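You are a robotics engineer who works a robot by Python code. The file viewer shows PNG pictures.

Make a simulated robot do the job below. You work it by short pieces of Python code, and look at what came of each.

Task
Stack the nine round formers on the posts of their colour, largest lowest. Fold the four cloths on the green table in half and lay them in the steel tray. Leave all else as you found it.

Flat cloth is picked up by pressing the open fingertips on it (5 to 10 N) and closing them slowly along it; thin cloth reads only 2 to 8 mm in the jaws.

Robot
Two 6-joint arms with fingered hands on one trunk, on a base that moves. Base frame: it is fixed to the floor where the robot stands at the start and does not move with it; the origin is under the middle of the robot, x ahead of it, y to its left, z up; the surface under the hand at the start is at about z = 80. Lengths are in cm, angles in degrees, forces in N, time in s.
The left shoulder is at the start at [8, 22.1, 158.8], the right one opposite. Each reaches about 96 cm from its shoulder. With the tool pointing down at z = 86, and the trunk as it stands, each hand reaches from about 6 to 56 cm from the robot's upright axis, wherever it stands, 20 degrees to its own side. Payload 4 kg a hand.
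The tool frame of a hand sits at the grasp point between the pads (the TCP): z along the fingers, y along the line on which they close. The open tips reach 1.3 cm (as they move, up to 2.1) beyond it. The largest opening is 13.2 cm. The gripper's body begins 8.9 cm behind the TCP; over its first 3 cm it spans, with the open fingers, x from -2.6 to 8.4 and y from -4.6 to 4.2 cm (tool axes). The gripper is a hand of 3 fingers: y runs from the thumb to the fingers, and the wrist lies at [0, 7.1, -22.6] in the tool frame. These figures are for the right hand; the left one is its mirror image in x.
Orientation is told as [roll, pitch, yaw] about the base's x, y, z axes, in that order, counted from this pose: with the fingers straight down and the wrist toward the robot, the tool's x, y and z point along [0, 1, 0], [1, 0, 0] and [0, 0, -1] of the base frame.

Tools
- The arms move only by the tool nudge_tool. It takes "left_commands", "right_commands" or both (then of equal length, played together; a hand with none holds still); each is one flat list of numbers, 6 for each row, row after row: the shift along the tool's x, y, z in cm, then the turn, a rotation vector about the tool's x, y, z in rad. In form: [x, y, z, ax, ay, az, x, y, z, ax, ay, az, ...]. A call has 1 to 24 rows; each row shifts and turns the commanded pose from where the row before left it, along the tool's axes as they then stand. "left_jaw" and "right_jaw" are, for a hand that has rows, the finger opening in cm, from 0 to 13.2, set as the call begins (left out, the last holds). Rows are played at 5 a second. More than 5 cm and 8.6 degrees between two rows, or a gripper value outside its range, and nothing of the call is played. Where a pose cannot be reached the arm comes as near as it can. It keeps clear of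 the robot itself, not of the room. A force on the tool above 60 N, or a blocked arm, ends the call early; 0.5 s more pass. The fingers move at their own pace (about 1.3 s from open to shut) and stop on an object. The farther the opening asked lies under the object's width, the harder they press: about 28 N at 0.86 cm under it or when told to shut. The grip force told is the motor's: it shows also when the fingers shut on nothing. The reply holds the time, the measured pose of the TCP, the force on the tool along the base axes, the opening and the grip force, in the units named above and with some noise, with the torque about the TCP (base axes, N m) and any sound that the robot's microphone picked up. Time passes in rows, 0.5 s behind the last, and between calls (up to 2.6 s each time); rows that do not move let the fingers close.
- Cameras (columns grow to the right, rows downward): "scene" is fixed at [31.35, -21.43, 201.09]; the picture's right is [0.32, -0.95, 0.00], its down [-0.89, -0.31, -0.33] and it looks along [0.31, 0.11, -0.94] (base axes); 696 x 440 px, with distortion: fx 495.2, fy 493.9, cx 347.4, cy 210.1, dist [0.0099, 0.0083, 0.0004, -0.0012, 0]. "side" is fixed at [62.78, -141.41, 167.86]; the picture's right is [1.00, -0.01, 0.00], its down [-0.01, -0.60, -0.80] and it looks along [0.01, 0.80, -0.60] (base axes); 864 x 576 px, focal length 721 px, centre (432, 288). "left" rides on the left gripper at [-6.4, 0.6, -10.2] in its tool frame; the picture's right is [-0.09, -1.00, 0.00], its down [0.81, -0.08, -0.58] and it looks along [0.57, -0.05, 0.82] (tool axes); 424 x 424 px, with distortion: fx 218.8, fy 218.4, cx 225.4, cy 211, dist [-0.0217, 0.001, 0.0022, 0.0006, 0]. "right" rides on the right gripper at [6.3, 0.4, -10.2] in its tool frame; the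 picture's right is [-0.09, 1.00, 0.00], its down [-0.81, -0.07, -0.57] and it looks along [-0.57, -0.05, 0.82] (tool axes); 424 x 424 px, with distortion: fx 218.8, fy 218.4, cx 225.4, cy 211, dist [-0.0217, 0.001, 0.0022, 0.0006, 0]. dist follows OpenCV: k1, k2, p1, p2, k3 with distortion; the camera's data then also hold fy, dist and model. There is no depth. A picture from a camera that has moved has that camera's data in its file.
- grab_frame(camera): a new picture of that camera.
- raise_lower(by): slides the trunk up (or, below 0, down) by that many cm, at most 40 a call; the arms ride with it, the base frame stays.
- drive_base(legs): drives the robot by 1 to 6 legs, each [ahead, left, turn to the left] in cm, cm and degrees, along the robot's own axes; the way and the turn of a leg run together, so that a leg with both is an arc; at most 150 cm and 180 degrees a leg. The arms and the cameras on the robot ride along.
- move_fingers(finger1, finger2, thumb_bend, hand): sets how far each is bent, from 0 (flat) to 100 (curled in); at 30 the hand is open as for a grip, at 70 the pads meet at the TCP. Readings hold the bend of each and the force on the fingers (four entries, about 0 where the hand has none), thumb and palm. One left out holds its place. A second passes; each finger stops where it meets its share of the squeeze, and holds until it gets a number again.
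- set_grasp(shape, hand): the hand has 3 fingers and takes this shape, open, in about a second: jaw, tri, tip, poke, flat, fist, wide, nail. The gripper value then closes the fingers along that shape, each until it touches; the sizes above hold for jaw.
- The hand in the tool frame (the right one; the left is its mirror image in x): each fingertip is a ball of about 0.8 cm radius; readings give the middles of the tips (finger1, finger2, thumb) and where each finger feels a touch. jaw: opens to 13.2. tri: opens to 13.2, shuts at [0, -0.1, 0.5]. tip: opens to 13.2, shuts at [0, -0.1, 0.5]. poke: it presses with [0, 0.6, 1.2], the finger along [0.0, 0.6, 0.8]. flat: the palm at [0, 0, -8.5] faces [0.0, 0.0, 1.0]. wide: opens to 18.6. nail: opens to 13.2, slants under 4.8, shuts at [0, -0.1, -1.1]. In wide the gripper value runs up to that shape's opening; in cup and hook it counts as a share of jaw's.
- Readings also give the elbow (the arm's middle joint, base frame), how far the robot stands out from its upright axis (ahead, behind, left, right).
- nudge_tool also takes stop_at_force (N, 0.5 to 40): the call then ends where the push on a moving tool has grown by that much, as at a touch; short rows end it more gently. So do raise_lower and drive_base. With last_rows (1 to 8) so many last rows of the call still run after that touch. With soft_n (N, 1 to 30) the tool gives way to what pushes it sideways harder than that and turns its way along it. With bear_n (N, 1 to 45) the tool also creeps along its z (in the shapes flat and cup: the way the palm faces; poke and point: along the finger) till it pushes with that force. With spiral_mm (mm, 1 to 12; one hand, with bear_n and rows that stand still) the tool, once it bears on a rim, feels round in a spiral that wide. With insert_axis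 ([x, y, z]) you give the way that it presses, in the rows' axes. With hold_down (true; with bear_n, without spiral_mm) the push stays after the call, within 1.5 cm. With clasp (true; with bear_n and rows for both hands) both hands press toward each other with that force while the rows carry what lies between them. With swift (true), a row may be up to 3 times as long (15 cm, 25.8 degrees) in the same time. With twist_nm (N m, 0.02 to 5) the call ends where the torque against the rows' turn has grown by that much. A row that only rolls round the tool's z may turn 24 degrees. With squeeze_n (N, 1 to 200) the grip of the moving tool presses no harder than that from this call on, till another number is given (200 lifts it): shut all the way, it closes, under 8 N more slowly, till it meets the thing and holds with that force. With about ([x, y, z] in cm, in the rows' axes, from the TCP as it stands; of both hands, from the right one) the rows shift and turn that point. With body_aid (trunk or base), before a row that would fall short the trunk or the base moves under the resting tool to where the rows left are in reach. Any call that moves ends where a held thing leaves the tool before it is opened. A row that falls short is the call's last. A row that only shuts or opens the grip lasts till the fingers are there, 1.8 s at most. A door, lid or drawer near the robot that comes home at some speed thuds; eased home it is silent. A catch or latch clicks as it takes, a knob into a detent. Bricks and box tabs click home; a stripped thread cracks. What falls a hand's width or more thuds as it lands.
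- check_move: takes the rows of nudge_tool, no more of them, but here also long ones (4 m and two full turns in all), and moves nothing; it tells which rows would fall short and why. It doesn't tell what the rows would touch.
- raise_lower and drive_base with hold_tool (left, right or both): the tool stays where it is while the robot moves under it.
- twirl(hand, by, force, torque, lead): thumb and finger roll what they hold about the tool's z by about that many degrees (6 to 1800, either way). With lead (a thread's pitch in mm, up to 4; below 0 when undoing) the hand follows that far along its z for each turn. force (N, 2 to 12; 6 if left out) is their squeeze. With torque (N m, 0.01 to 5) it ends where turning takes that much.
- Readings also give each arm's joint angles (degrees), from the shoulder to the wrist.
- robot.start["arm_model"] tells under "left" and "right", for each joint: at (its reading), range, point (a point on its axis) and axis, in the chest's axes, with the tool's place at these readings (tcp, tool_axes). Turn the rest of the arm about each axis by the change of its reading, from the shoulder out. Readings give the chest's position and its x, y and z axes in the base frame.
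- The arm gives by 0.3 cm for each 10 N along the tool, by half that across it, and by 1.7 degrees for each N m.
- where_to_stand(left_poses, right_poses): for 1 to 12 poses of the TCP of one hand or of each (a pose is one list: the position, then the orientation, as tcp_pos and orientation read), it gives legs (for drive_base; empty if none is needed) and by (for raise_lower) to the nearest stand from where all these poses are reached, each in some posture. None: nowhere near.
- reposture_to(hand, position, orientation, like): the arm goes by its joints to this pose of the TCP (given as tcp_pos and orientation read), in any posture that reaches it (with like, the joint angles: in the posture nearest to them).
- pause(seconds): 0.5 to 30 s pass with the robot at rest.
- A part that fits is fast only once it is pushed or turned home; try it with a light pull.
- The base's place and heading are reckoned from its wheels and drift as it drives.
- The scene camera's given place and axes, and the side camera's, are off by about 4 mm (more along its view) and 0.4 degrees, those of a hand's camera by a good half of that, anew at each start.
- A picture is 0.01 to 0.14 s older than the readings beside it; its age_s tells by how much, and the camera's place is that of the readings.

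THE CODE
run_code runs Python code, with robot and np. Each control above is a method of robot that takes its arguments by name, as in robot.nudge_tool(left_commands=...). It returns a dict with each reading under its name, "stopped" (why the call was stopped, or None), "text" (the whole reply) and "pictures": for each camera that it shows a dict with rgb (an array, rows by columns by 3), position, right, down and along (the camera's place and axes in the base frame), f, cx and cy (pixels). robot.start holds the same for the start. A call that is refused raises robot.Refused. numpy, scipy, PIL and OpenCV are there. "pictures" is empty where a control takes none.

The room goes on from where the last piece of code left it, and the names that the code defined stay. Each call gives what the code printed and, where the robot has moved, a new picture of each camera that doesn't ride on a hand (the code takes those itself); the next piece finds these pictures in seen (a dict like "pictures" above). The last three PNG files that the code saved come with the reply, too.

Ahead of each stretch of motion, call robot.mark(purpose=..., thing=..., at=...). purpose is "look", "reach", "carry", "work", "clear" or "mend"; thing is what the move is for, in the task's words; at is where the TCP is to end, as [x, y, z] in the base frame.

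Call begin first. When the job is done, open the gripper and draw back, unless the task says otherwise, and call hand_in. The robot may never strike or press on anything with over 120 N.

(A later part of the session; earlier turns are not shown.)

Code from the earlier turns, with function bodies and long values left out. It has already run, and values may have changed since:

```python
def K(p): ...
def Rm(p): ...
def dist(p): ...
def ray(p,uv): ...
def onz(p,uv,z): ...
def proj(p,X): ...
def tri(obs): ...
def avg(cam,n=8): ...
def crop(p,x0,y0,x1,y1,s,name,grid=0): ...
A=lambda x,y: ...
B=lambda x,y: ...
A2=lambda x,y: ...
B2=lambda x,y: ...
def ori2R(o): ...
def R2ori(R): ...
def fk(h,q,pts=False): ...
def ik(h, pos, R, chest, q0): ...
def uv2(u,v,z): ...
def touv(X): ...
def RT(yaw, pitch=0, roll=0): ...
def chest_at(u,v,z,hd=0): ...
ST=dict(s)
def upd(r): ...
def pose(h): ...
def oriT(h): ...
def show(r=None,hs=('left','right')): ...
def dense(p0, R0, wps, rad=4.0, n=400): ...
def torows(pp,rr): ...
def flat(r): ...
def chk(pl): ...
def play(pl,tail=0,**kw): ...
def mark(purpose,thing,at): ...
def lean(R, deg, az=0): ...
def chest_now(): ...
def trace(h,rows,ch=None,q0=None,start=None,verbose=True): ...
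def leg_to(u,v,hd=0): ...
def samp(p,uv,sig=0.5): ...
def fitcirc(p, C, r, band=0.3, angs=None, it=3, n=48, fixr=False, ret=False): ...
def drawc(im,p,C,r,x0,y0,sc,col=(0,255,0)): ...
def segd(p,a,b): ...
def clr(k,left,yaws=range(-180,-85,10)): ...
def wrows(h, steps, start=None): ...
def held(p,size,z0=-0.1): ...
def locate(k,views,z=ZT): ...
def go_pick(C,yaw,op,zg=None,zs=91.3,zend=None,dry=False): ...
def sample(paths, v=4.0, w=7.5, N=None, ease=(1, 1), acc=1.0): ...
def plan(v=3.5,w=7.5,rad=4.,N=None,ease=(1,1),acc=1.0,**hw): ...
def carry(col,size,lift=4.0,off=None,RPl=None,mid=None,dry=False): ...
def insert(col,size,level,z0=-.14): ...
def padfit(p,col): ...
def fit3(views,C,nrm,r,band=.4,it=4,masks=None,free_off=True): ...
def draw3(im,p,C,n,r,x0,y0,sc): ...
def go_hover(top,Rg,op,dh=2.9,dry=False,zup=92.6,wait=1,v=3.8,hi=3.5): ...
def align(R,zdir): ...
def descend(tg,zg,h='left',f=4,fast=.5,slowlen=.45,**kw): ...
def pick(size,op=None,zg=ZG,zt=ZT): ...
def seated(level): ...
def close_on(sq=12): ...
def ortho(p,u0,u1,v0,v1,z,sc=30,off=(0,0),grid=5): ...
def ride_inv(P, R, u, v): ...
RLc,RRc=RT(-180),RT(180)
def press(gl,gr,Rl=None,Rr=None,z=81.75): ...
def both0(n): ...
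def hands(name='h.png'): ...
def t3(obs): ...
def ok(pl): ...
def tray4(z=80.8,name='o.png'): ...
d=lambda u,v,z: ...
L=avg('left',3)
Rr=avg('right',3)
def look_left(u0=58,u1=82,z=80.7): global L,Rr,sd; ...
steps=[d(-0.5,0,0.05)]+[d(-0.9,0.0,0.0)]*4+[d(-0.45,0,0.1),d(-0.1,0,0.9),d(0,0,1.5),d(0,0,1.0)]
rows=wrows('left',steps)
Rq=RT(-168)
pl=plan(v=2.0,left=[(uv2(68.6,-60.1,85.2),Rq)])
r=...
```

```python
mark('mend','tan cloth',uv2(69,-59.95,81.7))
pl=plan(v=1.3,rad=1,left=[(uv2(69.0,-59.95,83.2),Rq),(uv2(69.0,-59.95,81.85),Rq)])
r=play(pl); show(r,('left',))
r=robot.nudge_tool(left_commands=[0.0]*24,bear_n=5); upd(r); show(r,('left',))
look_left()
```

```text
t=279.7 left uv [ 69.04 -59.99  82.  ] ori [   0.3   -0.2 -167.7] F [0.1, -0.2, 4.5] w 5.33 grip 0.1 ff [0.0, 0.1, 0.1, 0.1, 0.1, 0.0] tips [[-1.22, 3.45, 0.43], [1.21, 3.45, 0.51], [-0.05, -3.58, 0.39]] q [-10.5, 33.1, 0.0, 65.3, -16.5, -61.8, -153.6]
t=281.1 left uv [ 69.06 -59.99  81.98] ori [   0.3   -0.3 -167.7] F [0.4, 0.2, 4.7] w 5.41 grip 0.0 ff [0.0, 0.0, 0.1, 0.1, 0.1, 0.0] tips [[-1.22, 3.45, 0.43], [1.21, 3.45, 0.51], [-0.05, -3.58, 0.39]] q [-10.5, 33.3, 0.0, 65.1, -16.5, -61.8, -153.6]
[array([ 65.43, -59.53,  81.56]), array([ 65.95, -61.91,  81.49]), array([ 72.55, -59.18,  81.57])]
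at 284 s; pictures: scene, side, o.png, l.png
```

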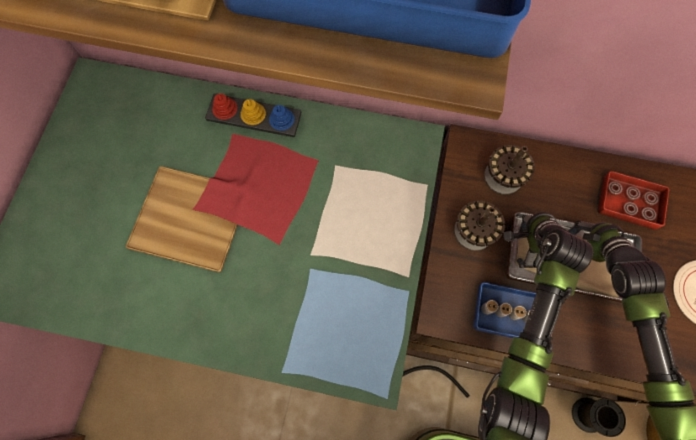

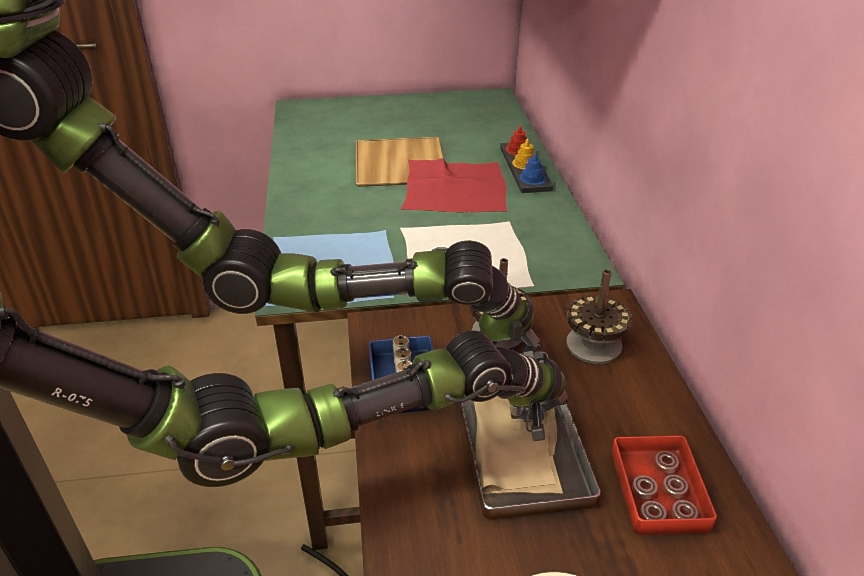

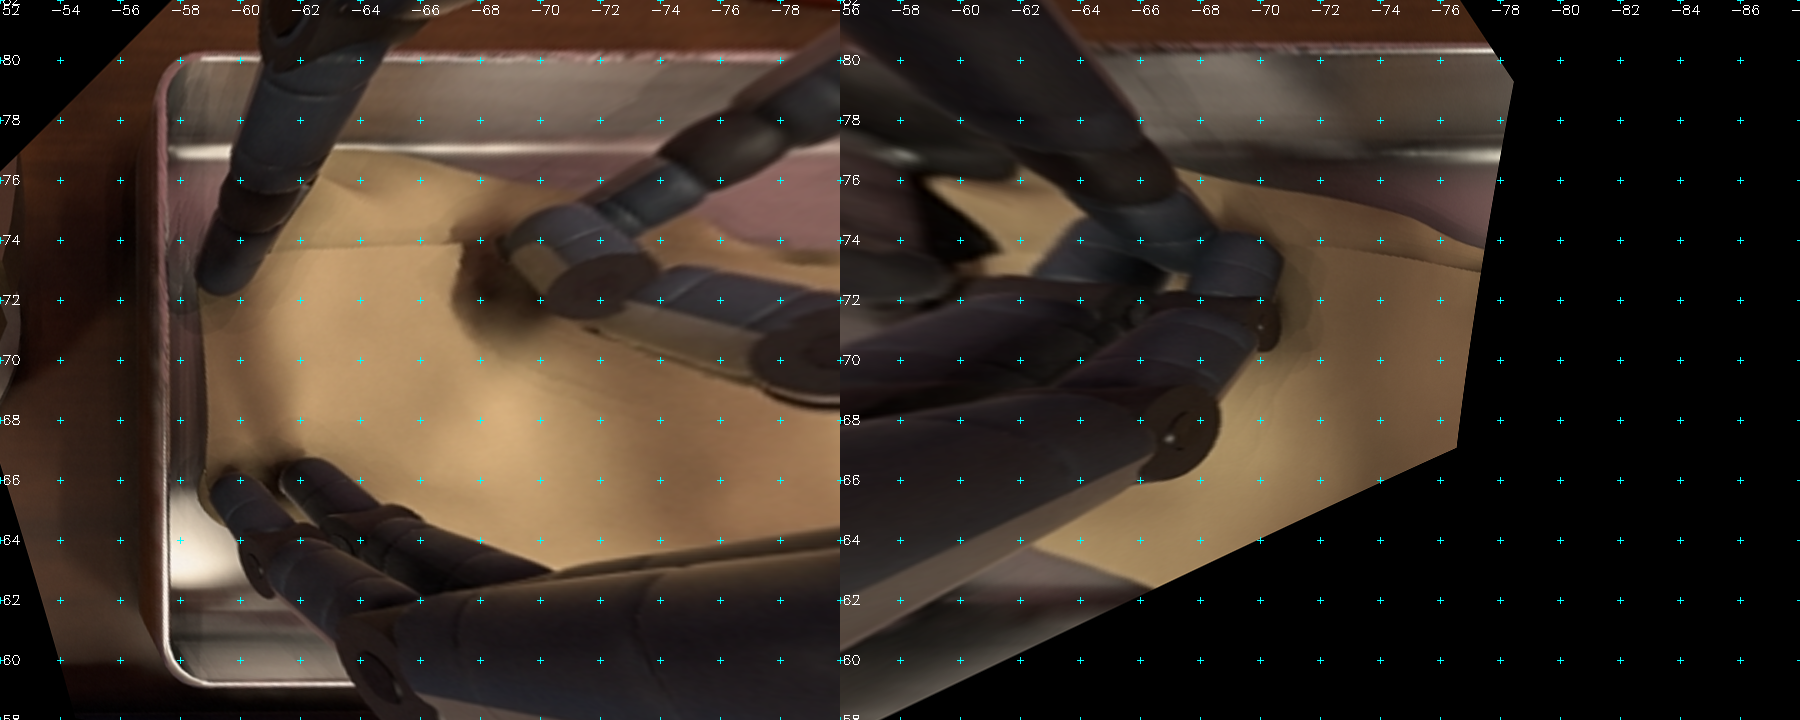

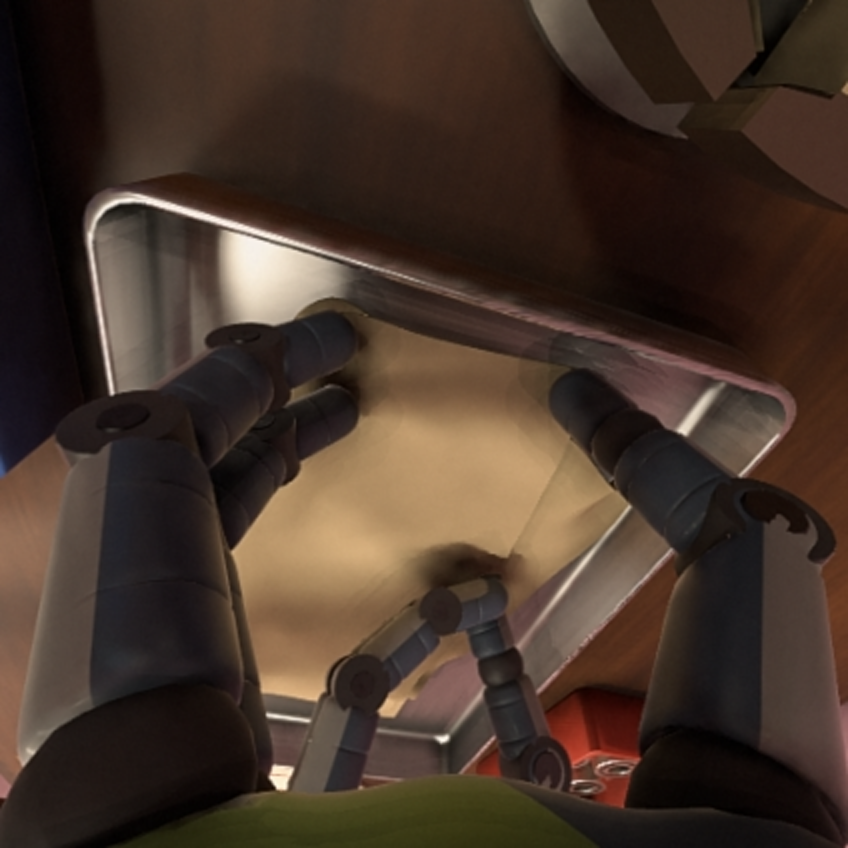

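```python
p,R=pose('left')
Rq2=lean(Rq,-3.2,az=12)
piv=np.array([0,3.45,0.47])
p2=p+R@piv-Rq2@piv
pl=plan(N=3,left=[(p2,Rq2)])
r=play(pl); show(r,('left',))
p,R=pose('left'); print([np.round(touv(p+R@np.array(t)),2) for t in ST['left_fingertips']])
```

```text
t=286.6 left uv [ 69.14 -60.02  81.95] ori [  -0.3   -2.6 -168.1] F [0.5, -0.2, 5.3] w 5.38 grip 0.0 ff [0.1, 0.1, 0.0, 0.1, 4.8, 0.0] tips [[-1.19, 3.64, 0.64], [1.21, 3.45, 0.51], [0.03, -3.45, 0.45]] q [-10.3, 35.3, 0.0, 61.9, -15.5, -62.9, -154.6]
[array([ 65.31, -59.6 ,  81.48]), array([ 65.99, -61.91,  81.59]), array([ 72.5 , -59.34,  81.34])]
at 287 s; pictures: scene, side
```

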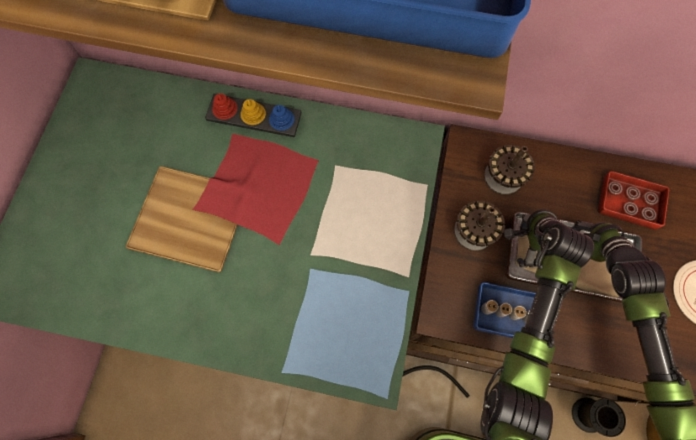

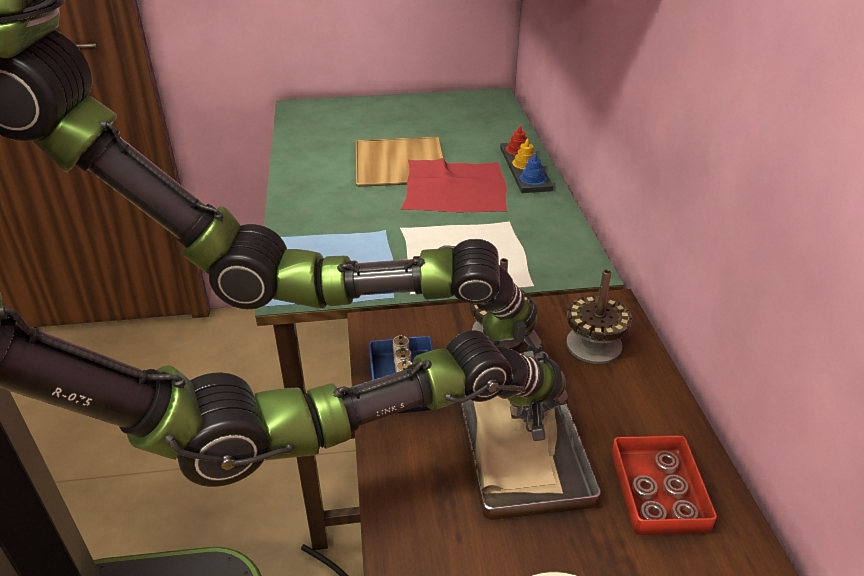

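```python
print(r.get('left_touch'))
p,R=pose('left')
import re
print([l for l in r['text'].split('\n') if 'touch' in l])
L=avg('left',3); crop(L,200,120,424,300,6,'l.png')
```

```text
[None, None, [0.25, -3.98, 1.38]]
['left_touch: [-, -, [0.25, -3.98, 1.38]]']
at 290 s; pictures: l.png
```

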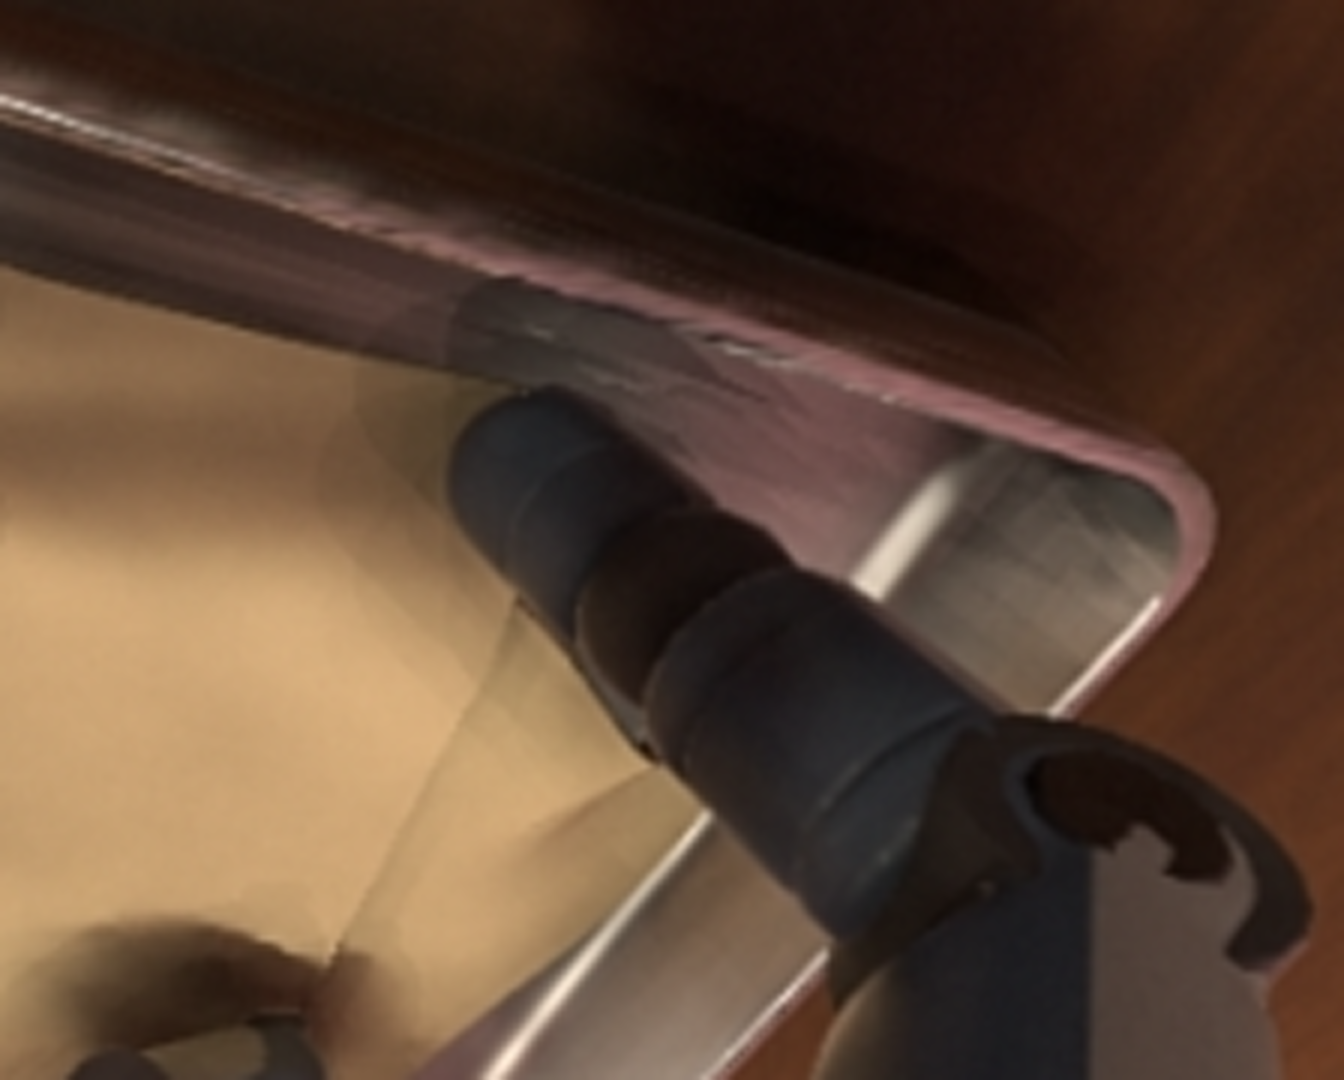

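```python
mark('work','tan cloth',uv2(67.6,-60.3,81.8))
steps=[d(-0.6,-0.12,-0.04)]*2+[d(-0.4,-0.08,-0.03)]+[d(0,0,0)]*4
rows=wrows('left',steps)
r=robot.nudge_tool(left_commands=[float(x) for x in np.ravel(rows)],left_jaw=0,bear_n=5,squeeze_n=20); upd(r); show(r); print(r['stopped'])
look_left()
crop(L,80,90,340,260,6,'l.png'); crop(Rr,120,180,320,330,6,'r.png')
```

```text
t=291.9 left uv [ 67.47 -60.34  81.95] ori [  -0.3   -2.8 -168.1] F [0.6, 0.1, 5.3] w 0.91 grip 0.2 ff [0.0, 0.0, 0.0, 0.0, 0.5, 0.0] tips [[-1.2, 1.17, 0.5], [1.24, 1.09, 0.49], [0.03, -1.55, 0.48]] q [-10.9, 32.4, 0.0, 66.9, -15.5, -65.2, -154.6]
t=291.9 right uv [ 73.13 -69.43  82.18] ori [-24.5  12.5 173.5] F [0.3, 0.3, 4.2] w 0.0 grip 20.2 ff [0.0, 0.1, 0.1, 0.0, 0.0, 0.1] tips [[1.14, 0.2, 0.27], [-1.3, 0.23, 0.38], [-0.04, -0.05, 0.22]] q [-17.4, 34.4, 0.0, 56.6, -1.9, -33.8, -149.0]
None
[array([ 66.06, -59.41,  81.51]), array([ 66.64, -61.78,  81.51]), array([ 68.97, -60.06,  81.39])]
at 295 s; pictures: scene, side, o.png, l.png, r.png
```

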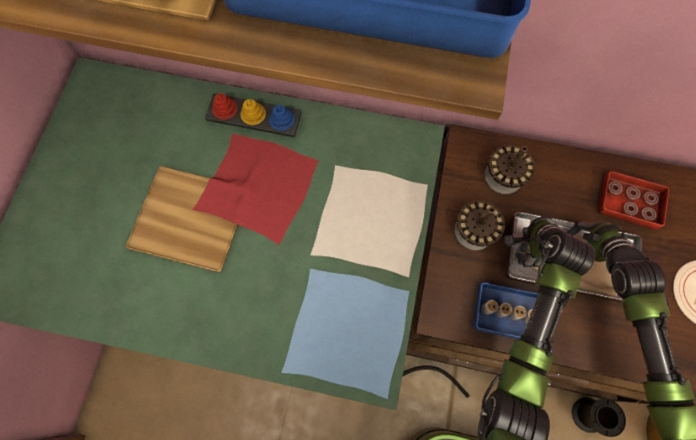

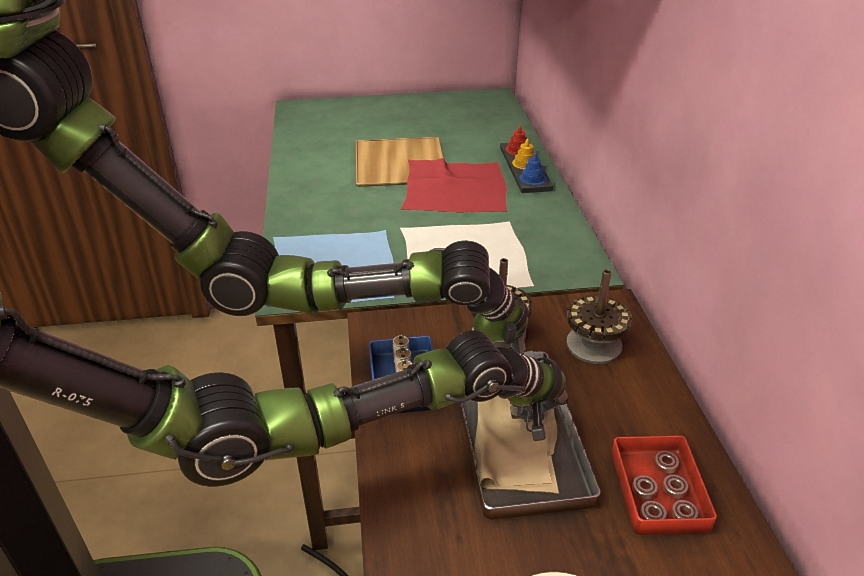

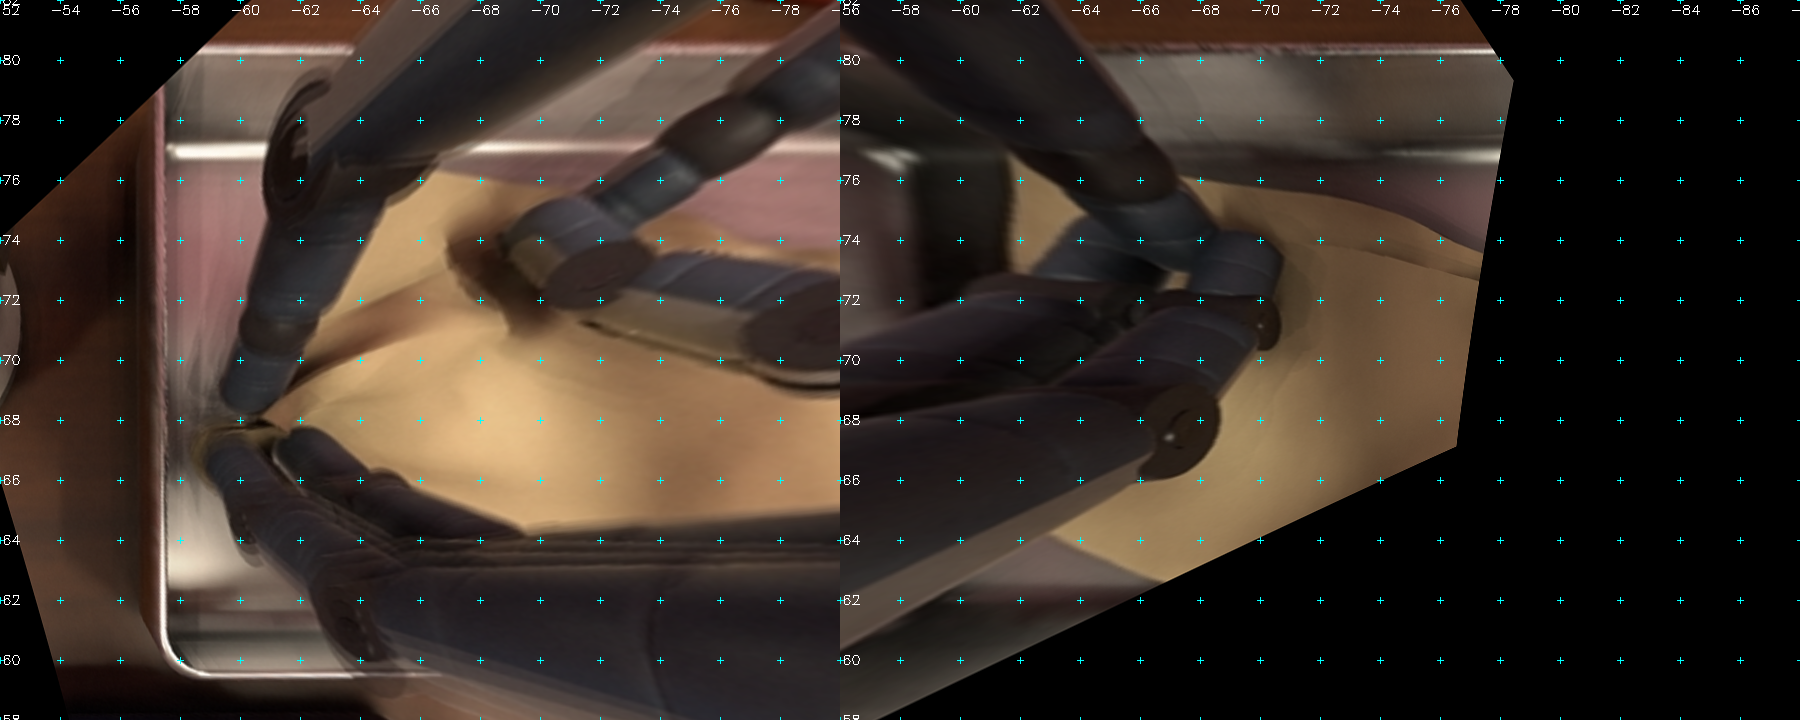

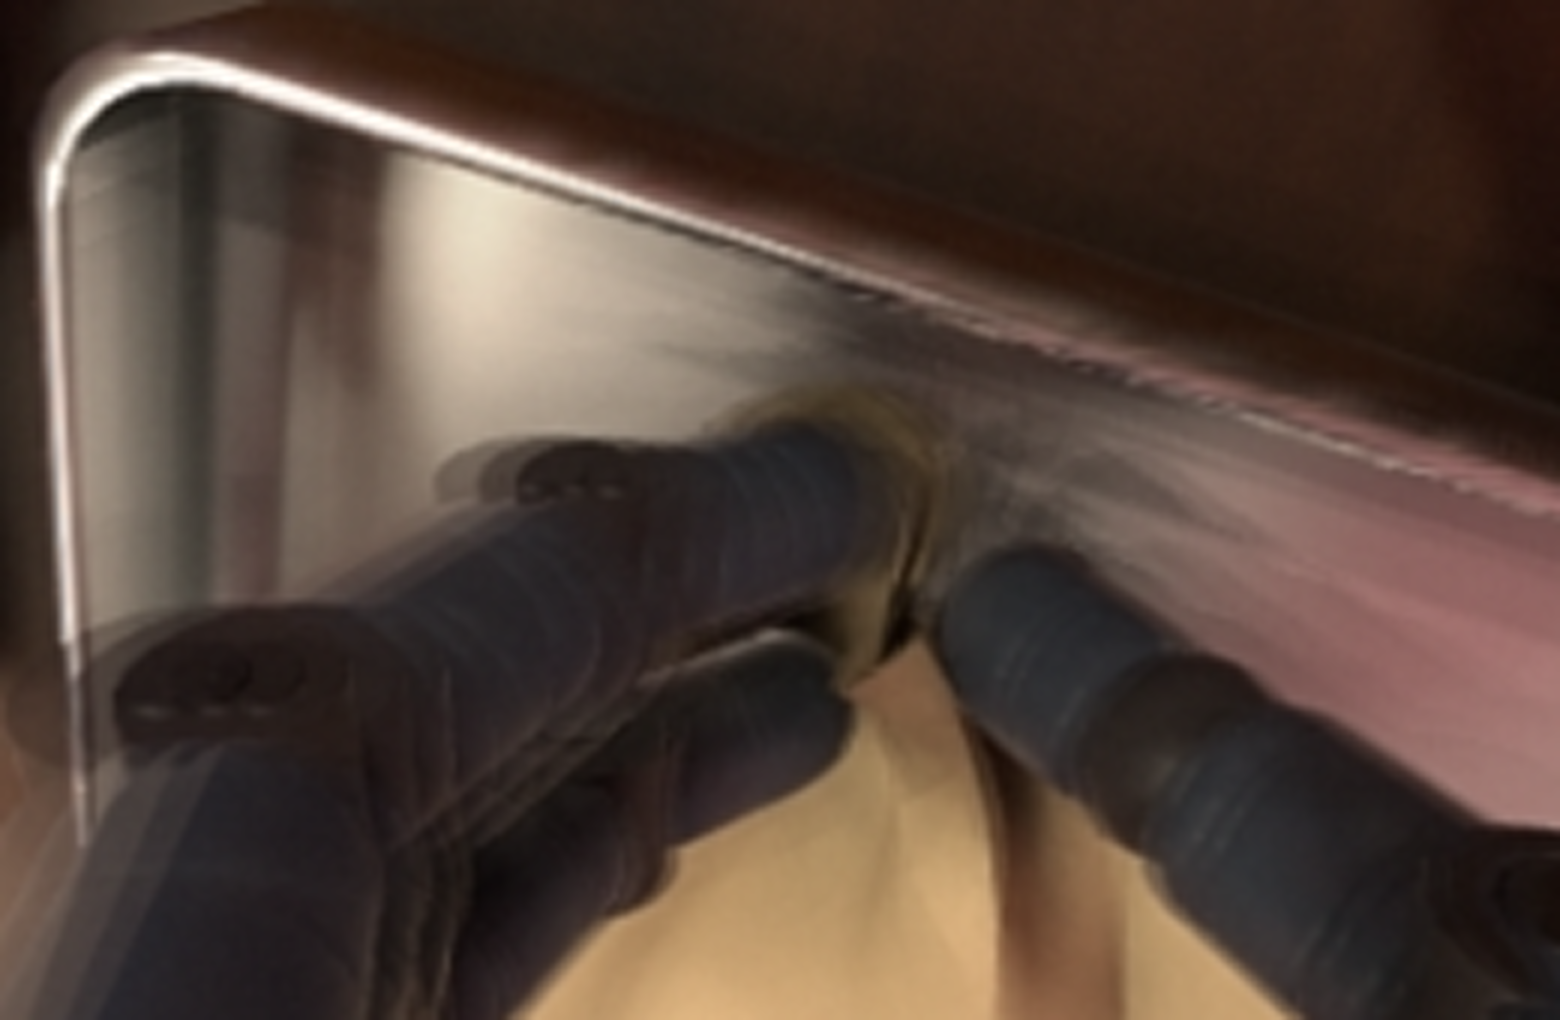

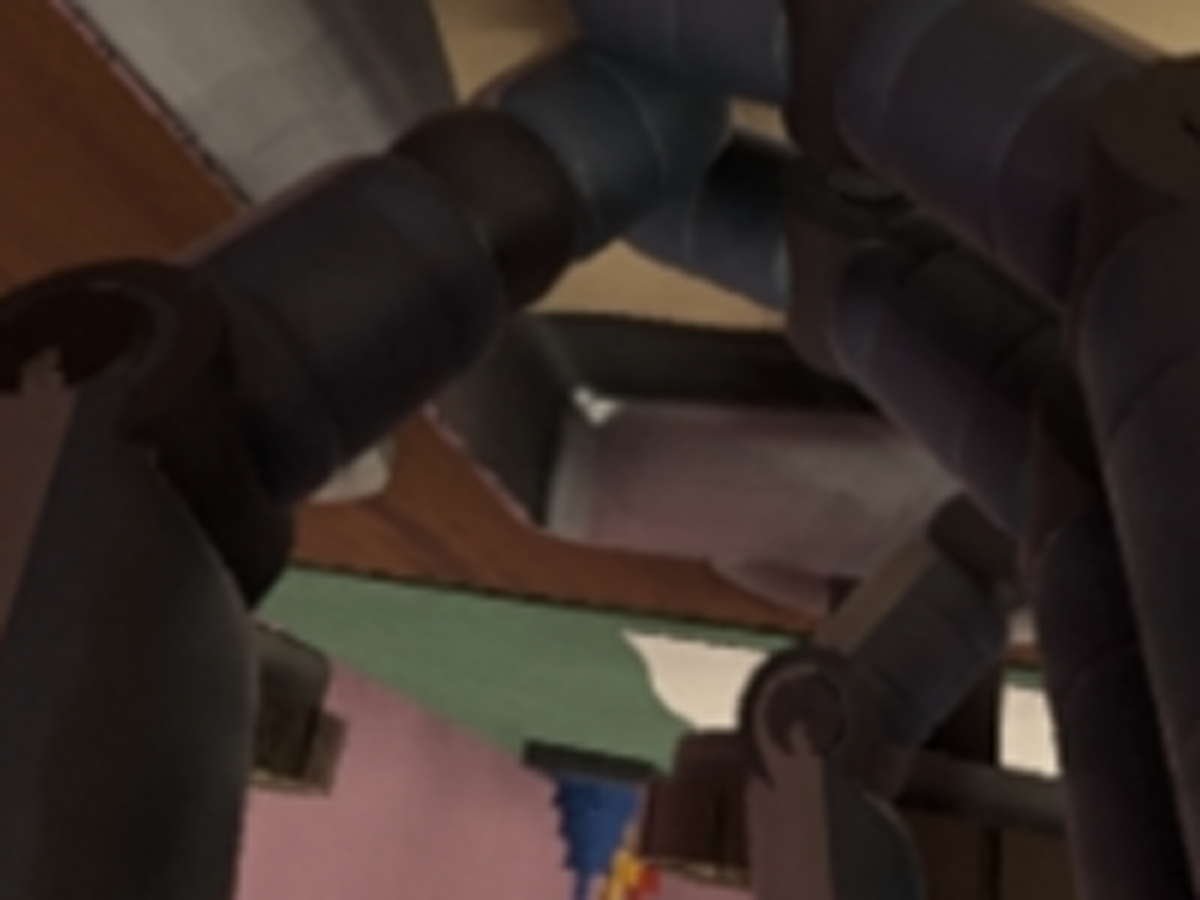

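```python
L=avg('left',4); crop(L,110,110,330,290,6,'l.png'); crop(L,0,0,424,424,2,'l2.png')
g=robot.grab_frame('left'); print(type(g), g.keys() if isinstance(g,dict) else '')
print({k:g[k] for k in g if k in ('left_width','left_fingertips','left_force','left_finger_force','left_finger forces')})
```

```text
Traceback (most recent call last):
  File "code97", line 3, in <module>
    g=robot.grab_frame('left'); print(type(g), g.keys() if isinstance(g,dict) else '')
TypeError: Robot.__getattr__.<locals>.call() takes 0 positional arguments but 1 was given
at 297 s; pictures: l.png, l2.png
```

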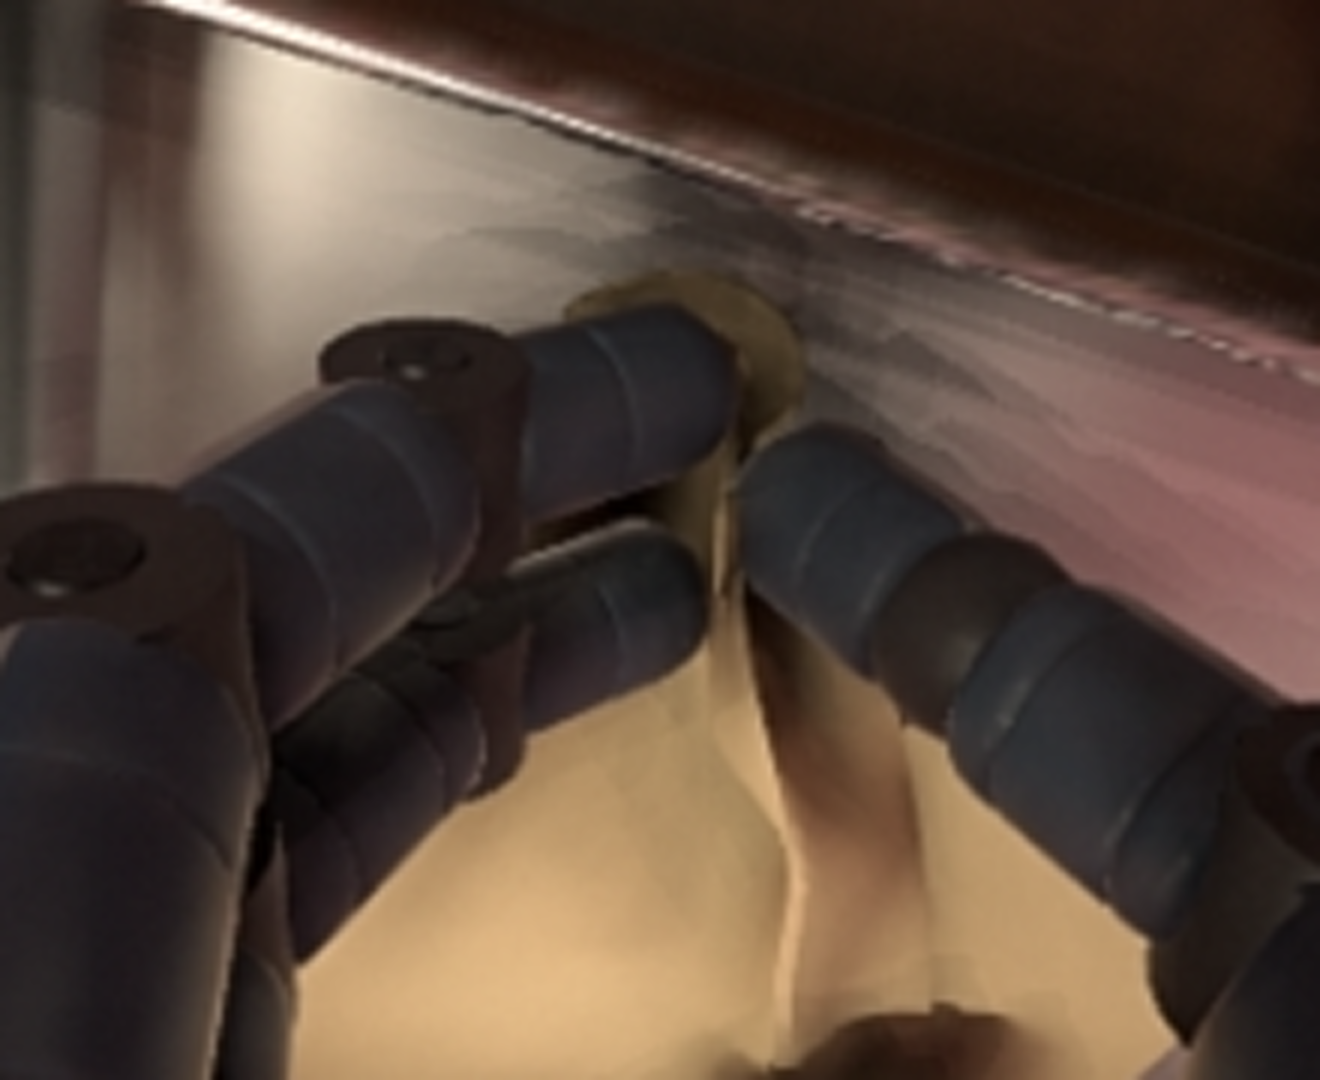

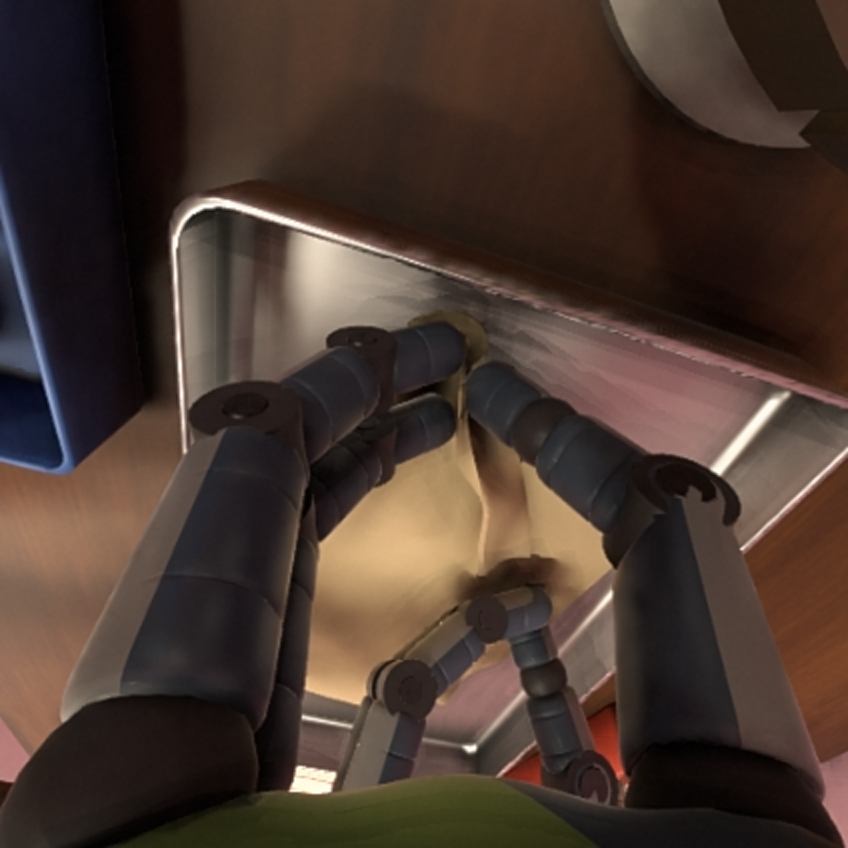

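```python
mark('mend','tan cloth',uv2(68.5,-61.2,86))
pl=plan(v=1.0,rad=1.5,left=[(uv2(67.6,-60.6,83.5),None),(uv2(68.5,-61.2,86),Rq)])
r=play(pl); show(r)
look_left()
crop(L,90,90,330,290,6,'l.png')
```

```text
t=299.3 left uv [ 68.4  -61.13  85.65] ori [   0.    -0.4 -168.2] F [0.8, -1.0, -1.5] w 0.05 grip 20.0 ff [0.0, 0.1, 0.0, 0.1, 0.1, 0.1] tips [[-1.17, 0.67, 0.54], [1.2, 0.62, 0.58], [0.0, -1.04, 0.46]] q [-11.8, 33.1, 0.0, 71.6, -16.3, -68.2, -154.8]
t=299.3 right uv [ 73.16 -69.38  82.18] ori [-24.5  12.4 173.5] F [0.0, 0.8, 3.7] w 0.0 grip 19.7 ff [0.0, 0.0, 0.1, 0.0, 0.1, 0.0] tips [[1.14, 0.2, 0.27], [-1.3, 0.23, 0.38], [-0.04, -0.05, 0.22]] q [-17.4, 34.3, 0.0, 56.9, -1.9, -33.9, -149.0]
[array([ 67.5 , -60.12,  85.11]), array([ 68.03, -62.43,  85.07]), array([ 69.41, -60.92,  85.18])]
at 302 s; pictures: scene, side, o.png, l.png
```

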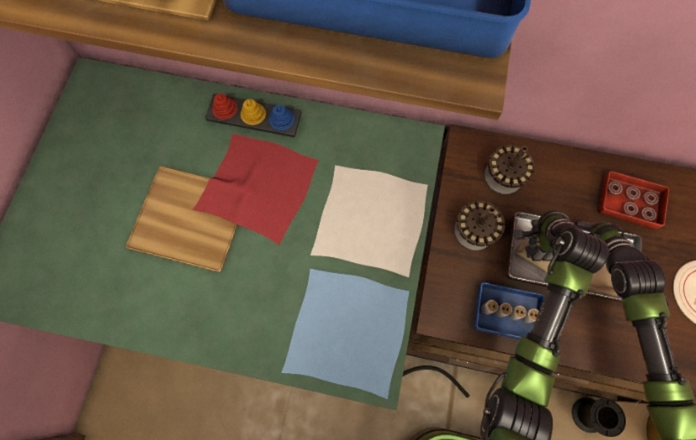

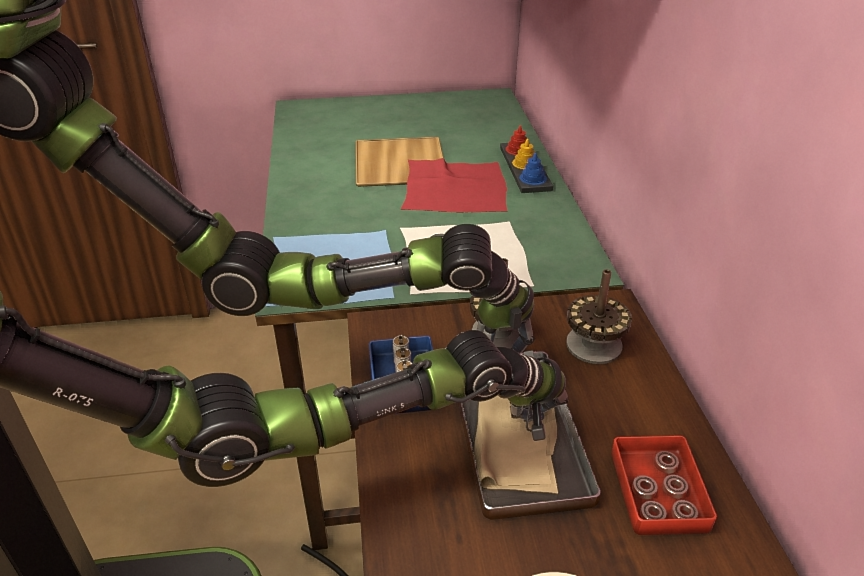

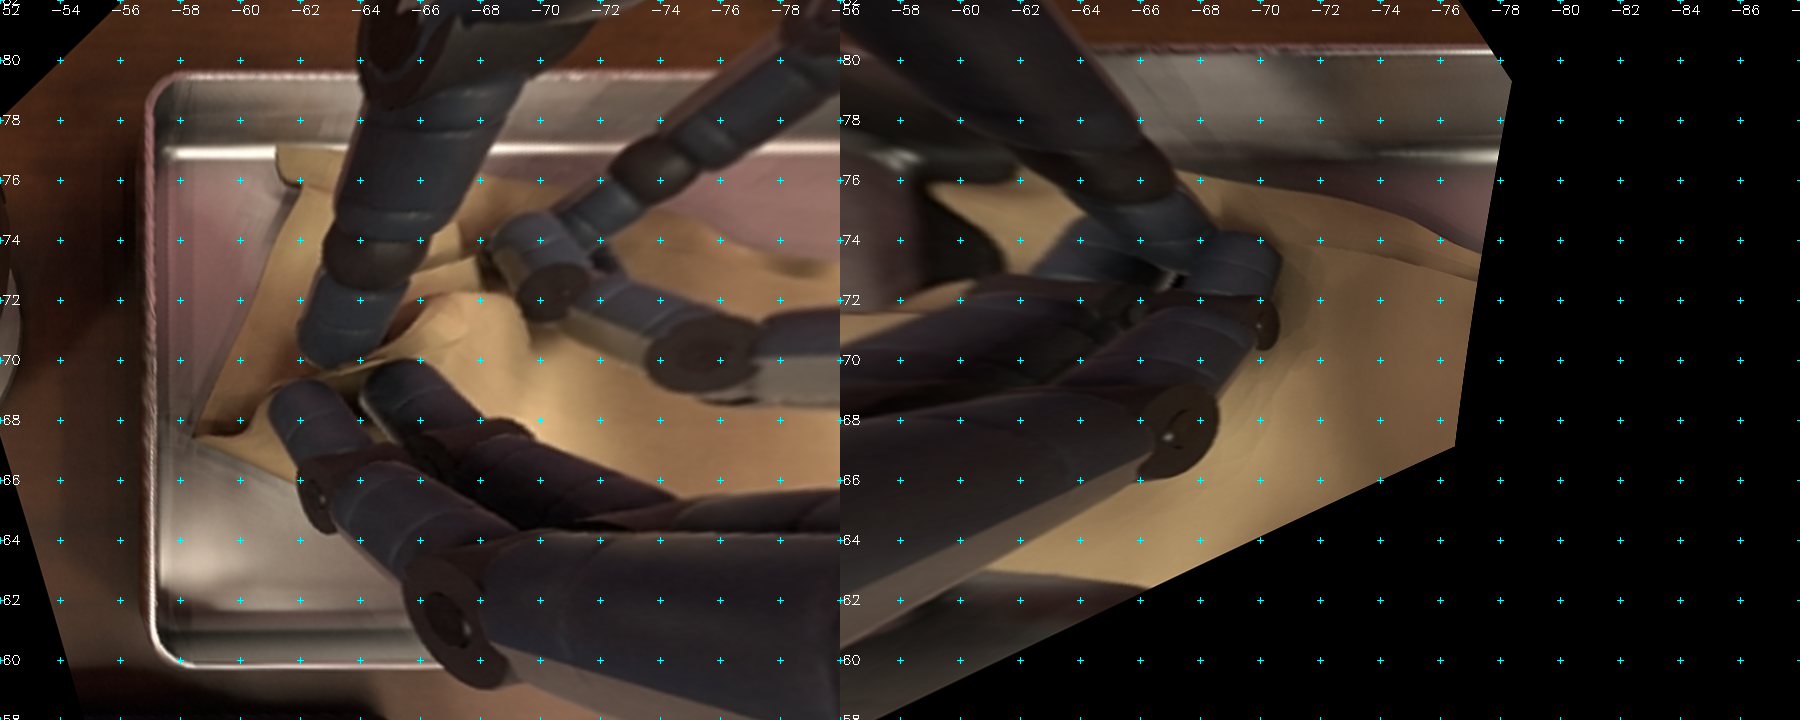

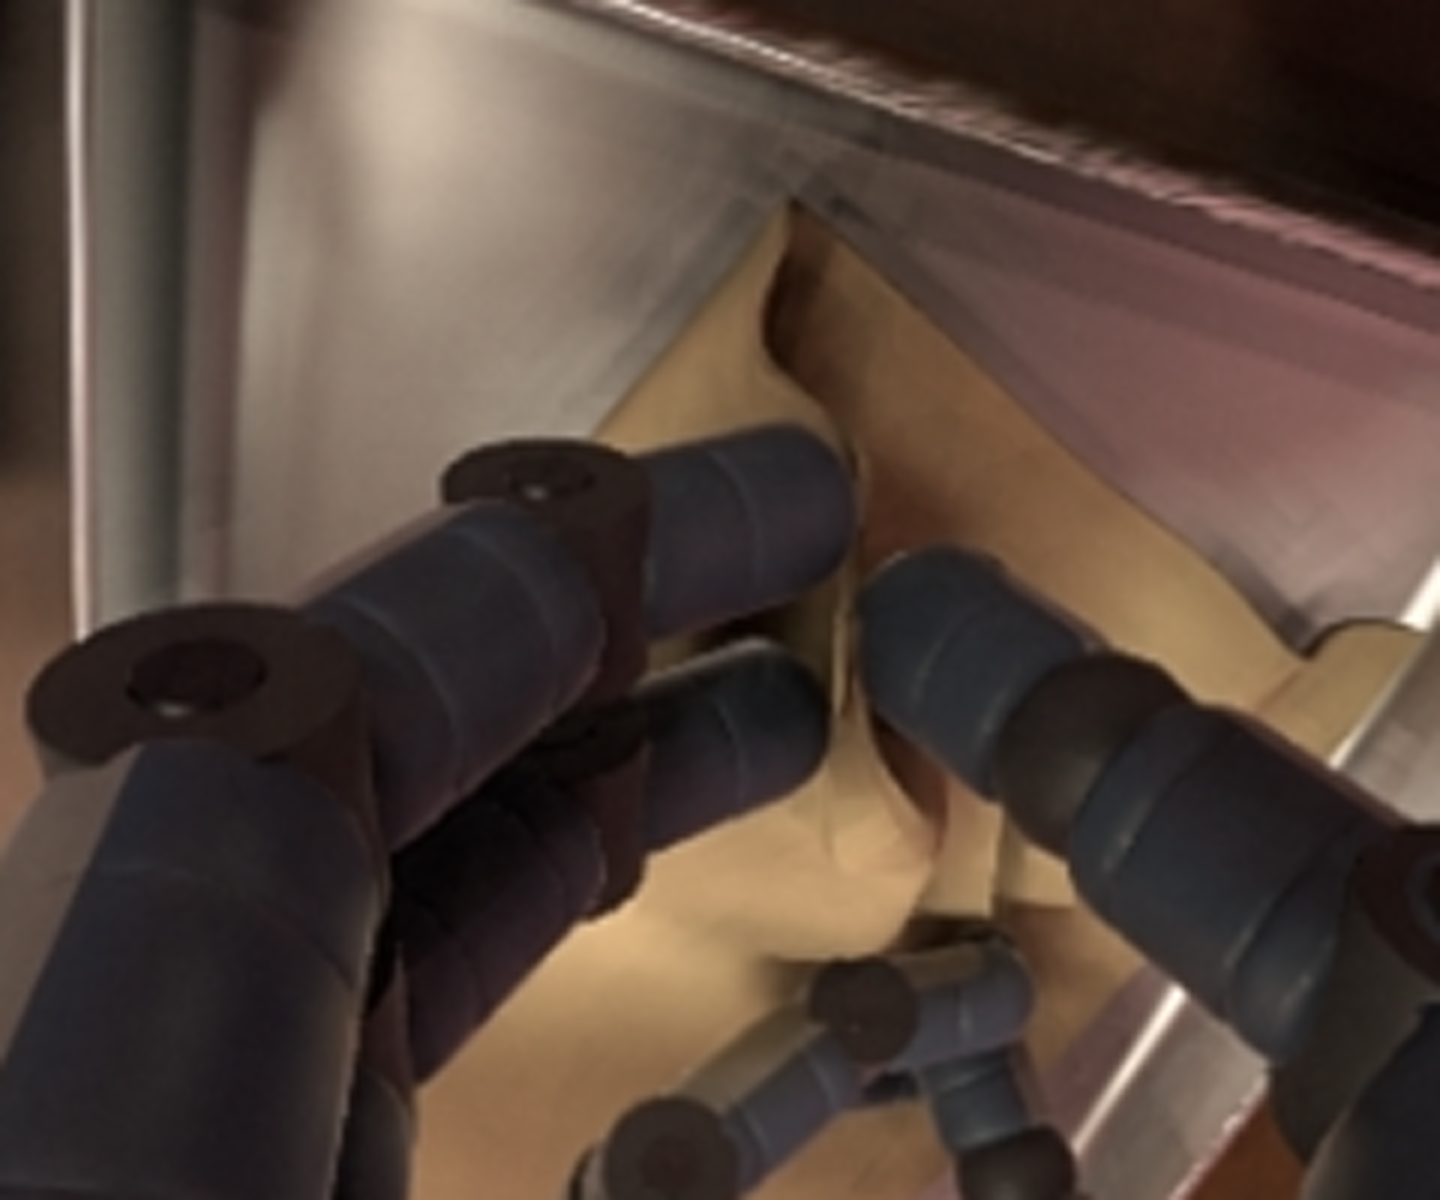

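```python
mark('mend','tan cloth',uv2(63,-61.5,85.8))
pr=touv(pose('right')[0])
pl=plan(v=2.0,rad=2,N=9,left=[(uv2(68.2,-61.15,85.8),None),(uv2(63.0,-61.4,85.9),Rq)],right=[(uv2(pr[0]-0.8,pr[1]-1.0,85.5),None),(uv2(67,-77,93),lean(RRc,15))])
if ok(pl):
    r=play(pl,right_jaw=2.5); show(r)
    look_left()
    crop(L,100,90,380,300,5,'l.png'); crop(Rr,100,150,330,380,5,'r.png')
```

```text
t=304.6 left uv [ 63.09 -61.42  85.89] ori [   0.1    0.1 -167.7] F [0.8, 0.4, -0.3] w 0.05 grip 19.9 ff [0.0, 0.1, 0.0, 0.0, 0.0, 0.0] tips [[-1.17, 0.67, 0.54], [1.2, 0.62, 0.58], [0.0, -1.04, 0.46]] q [-13.5, 24.6, 0.0, 85.8, -17.3, -73.8, -154.3]
t=304.6 right uv [ 66.95 -76.95  92.64] ori [  0.1  14.9 179.7] F [-0.4, 0.4, -0.9] w 2.52 grip 0.0 ff [0.0, 0.0, 0.0, 0.0, 0.0, 0.0] tips [[1.2, 2.0, 0.52], [-1.2, 2.06, 0.45], [-0.04, -2.18, 0.39]] q [-20.1, 26.6, 0.0, 89.9, -18.1, -64.2, -160.3]
[array([ 62.19, -60.42,  85.35]), array([ 62.75, -62.73,  85.31]), array([ 64.11, -61.2 ,  85.43])]
at 305 s; pictures: scene, side, o.png, l.png, r.png
```

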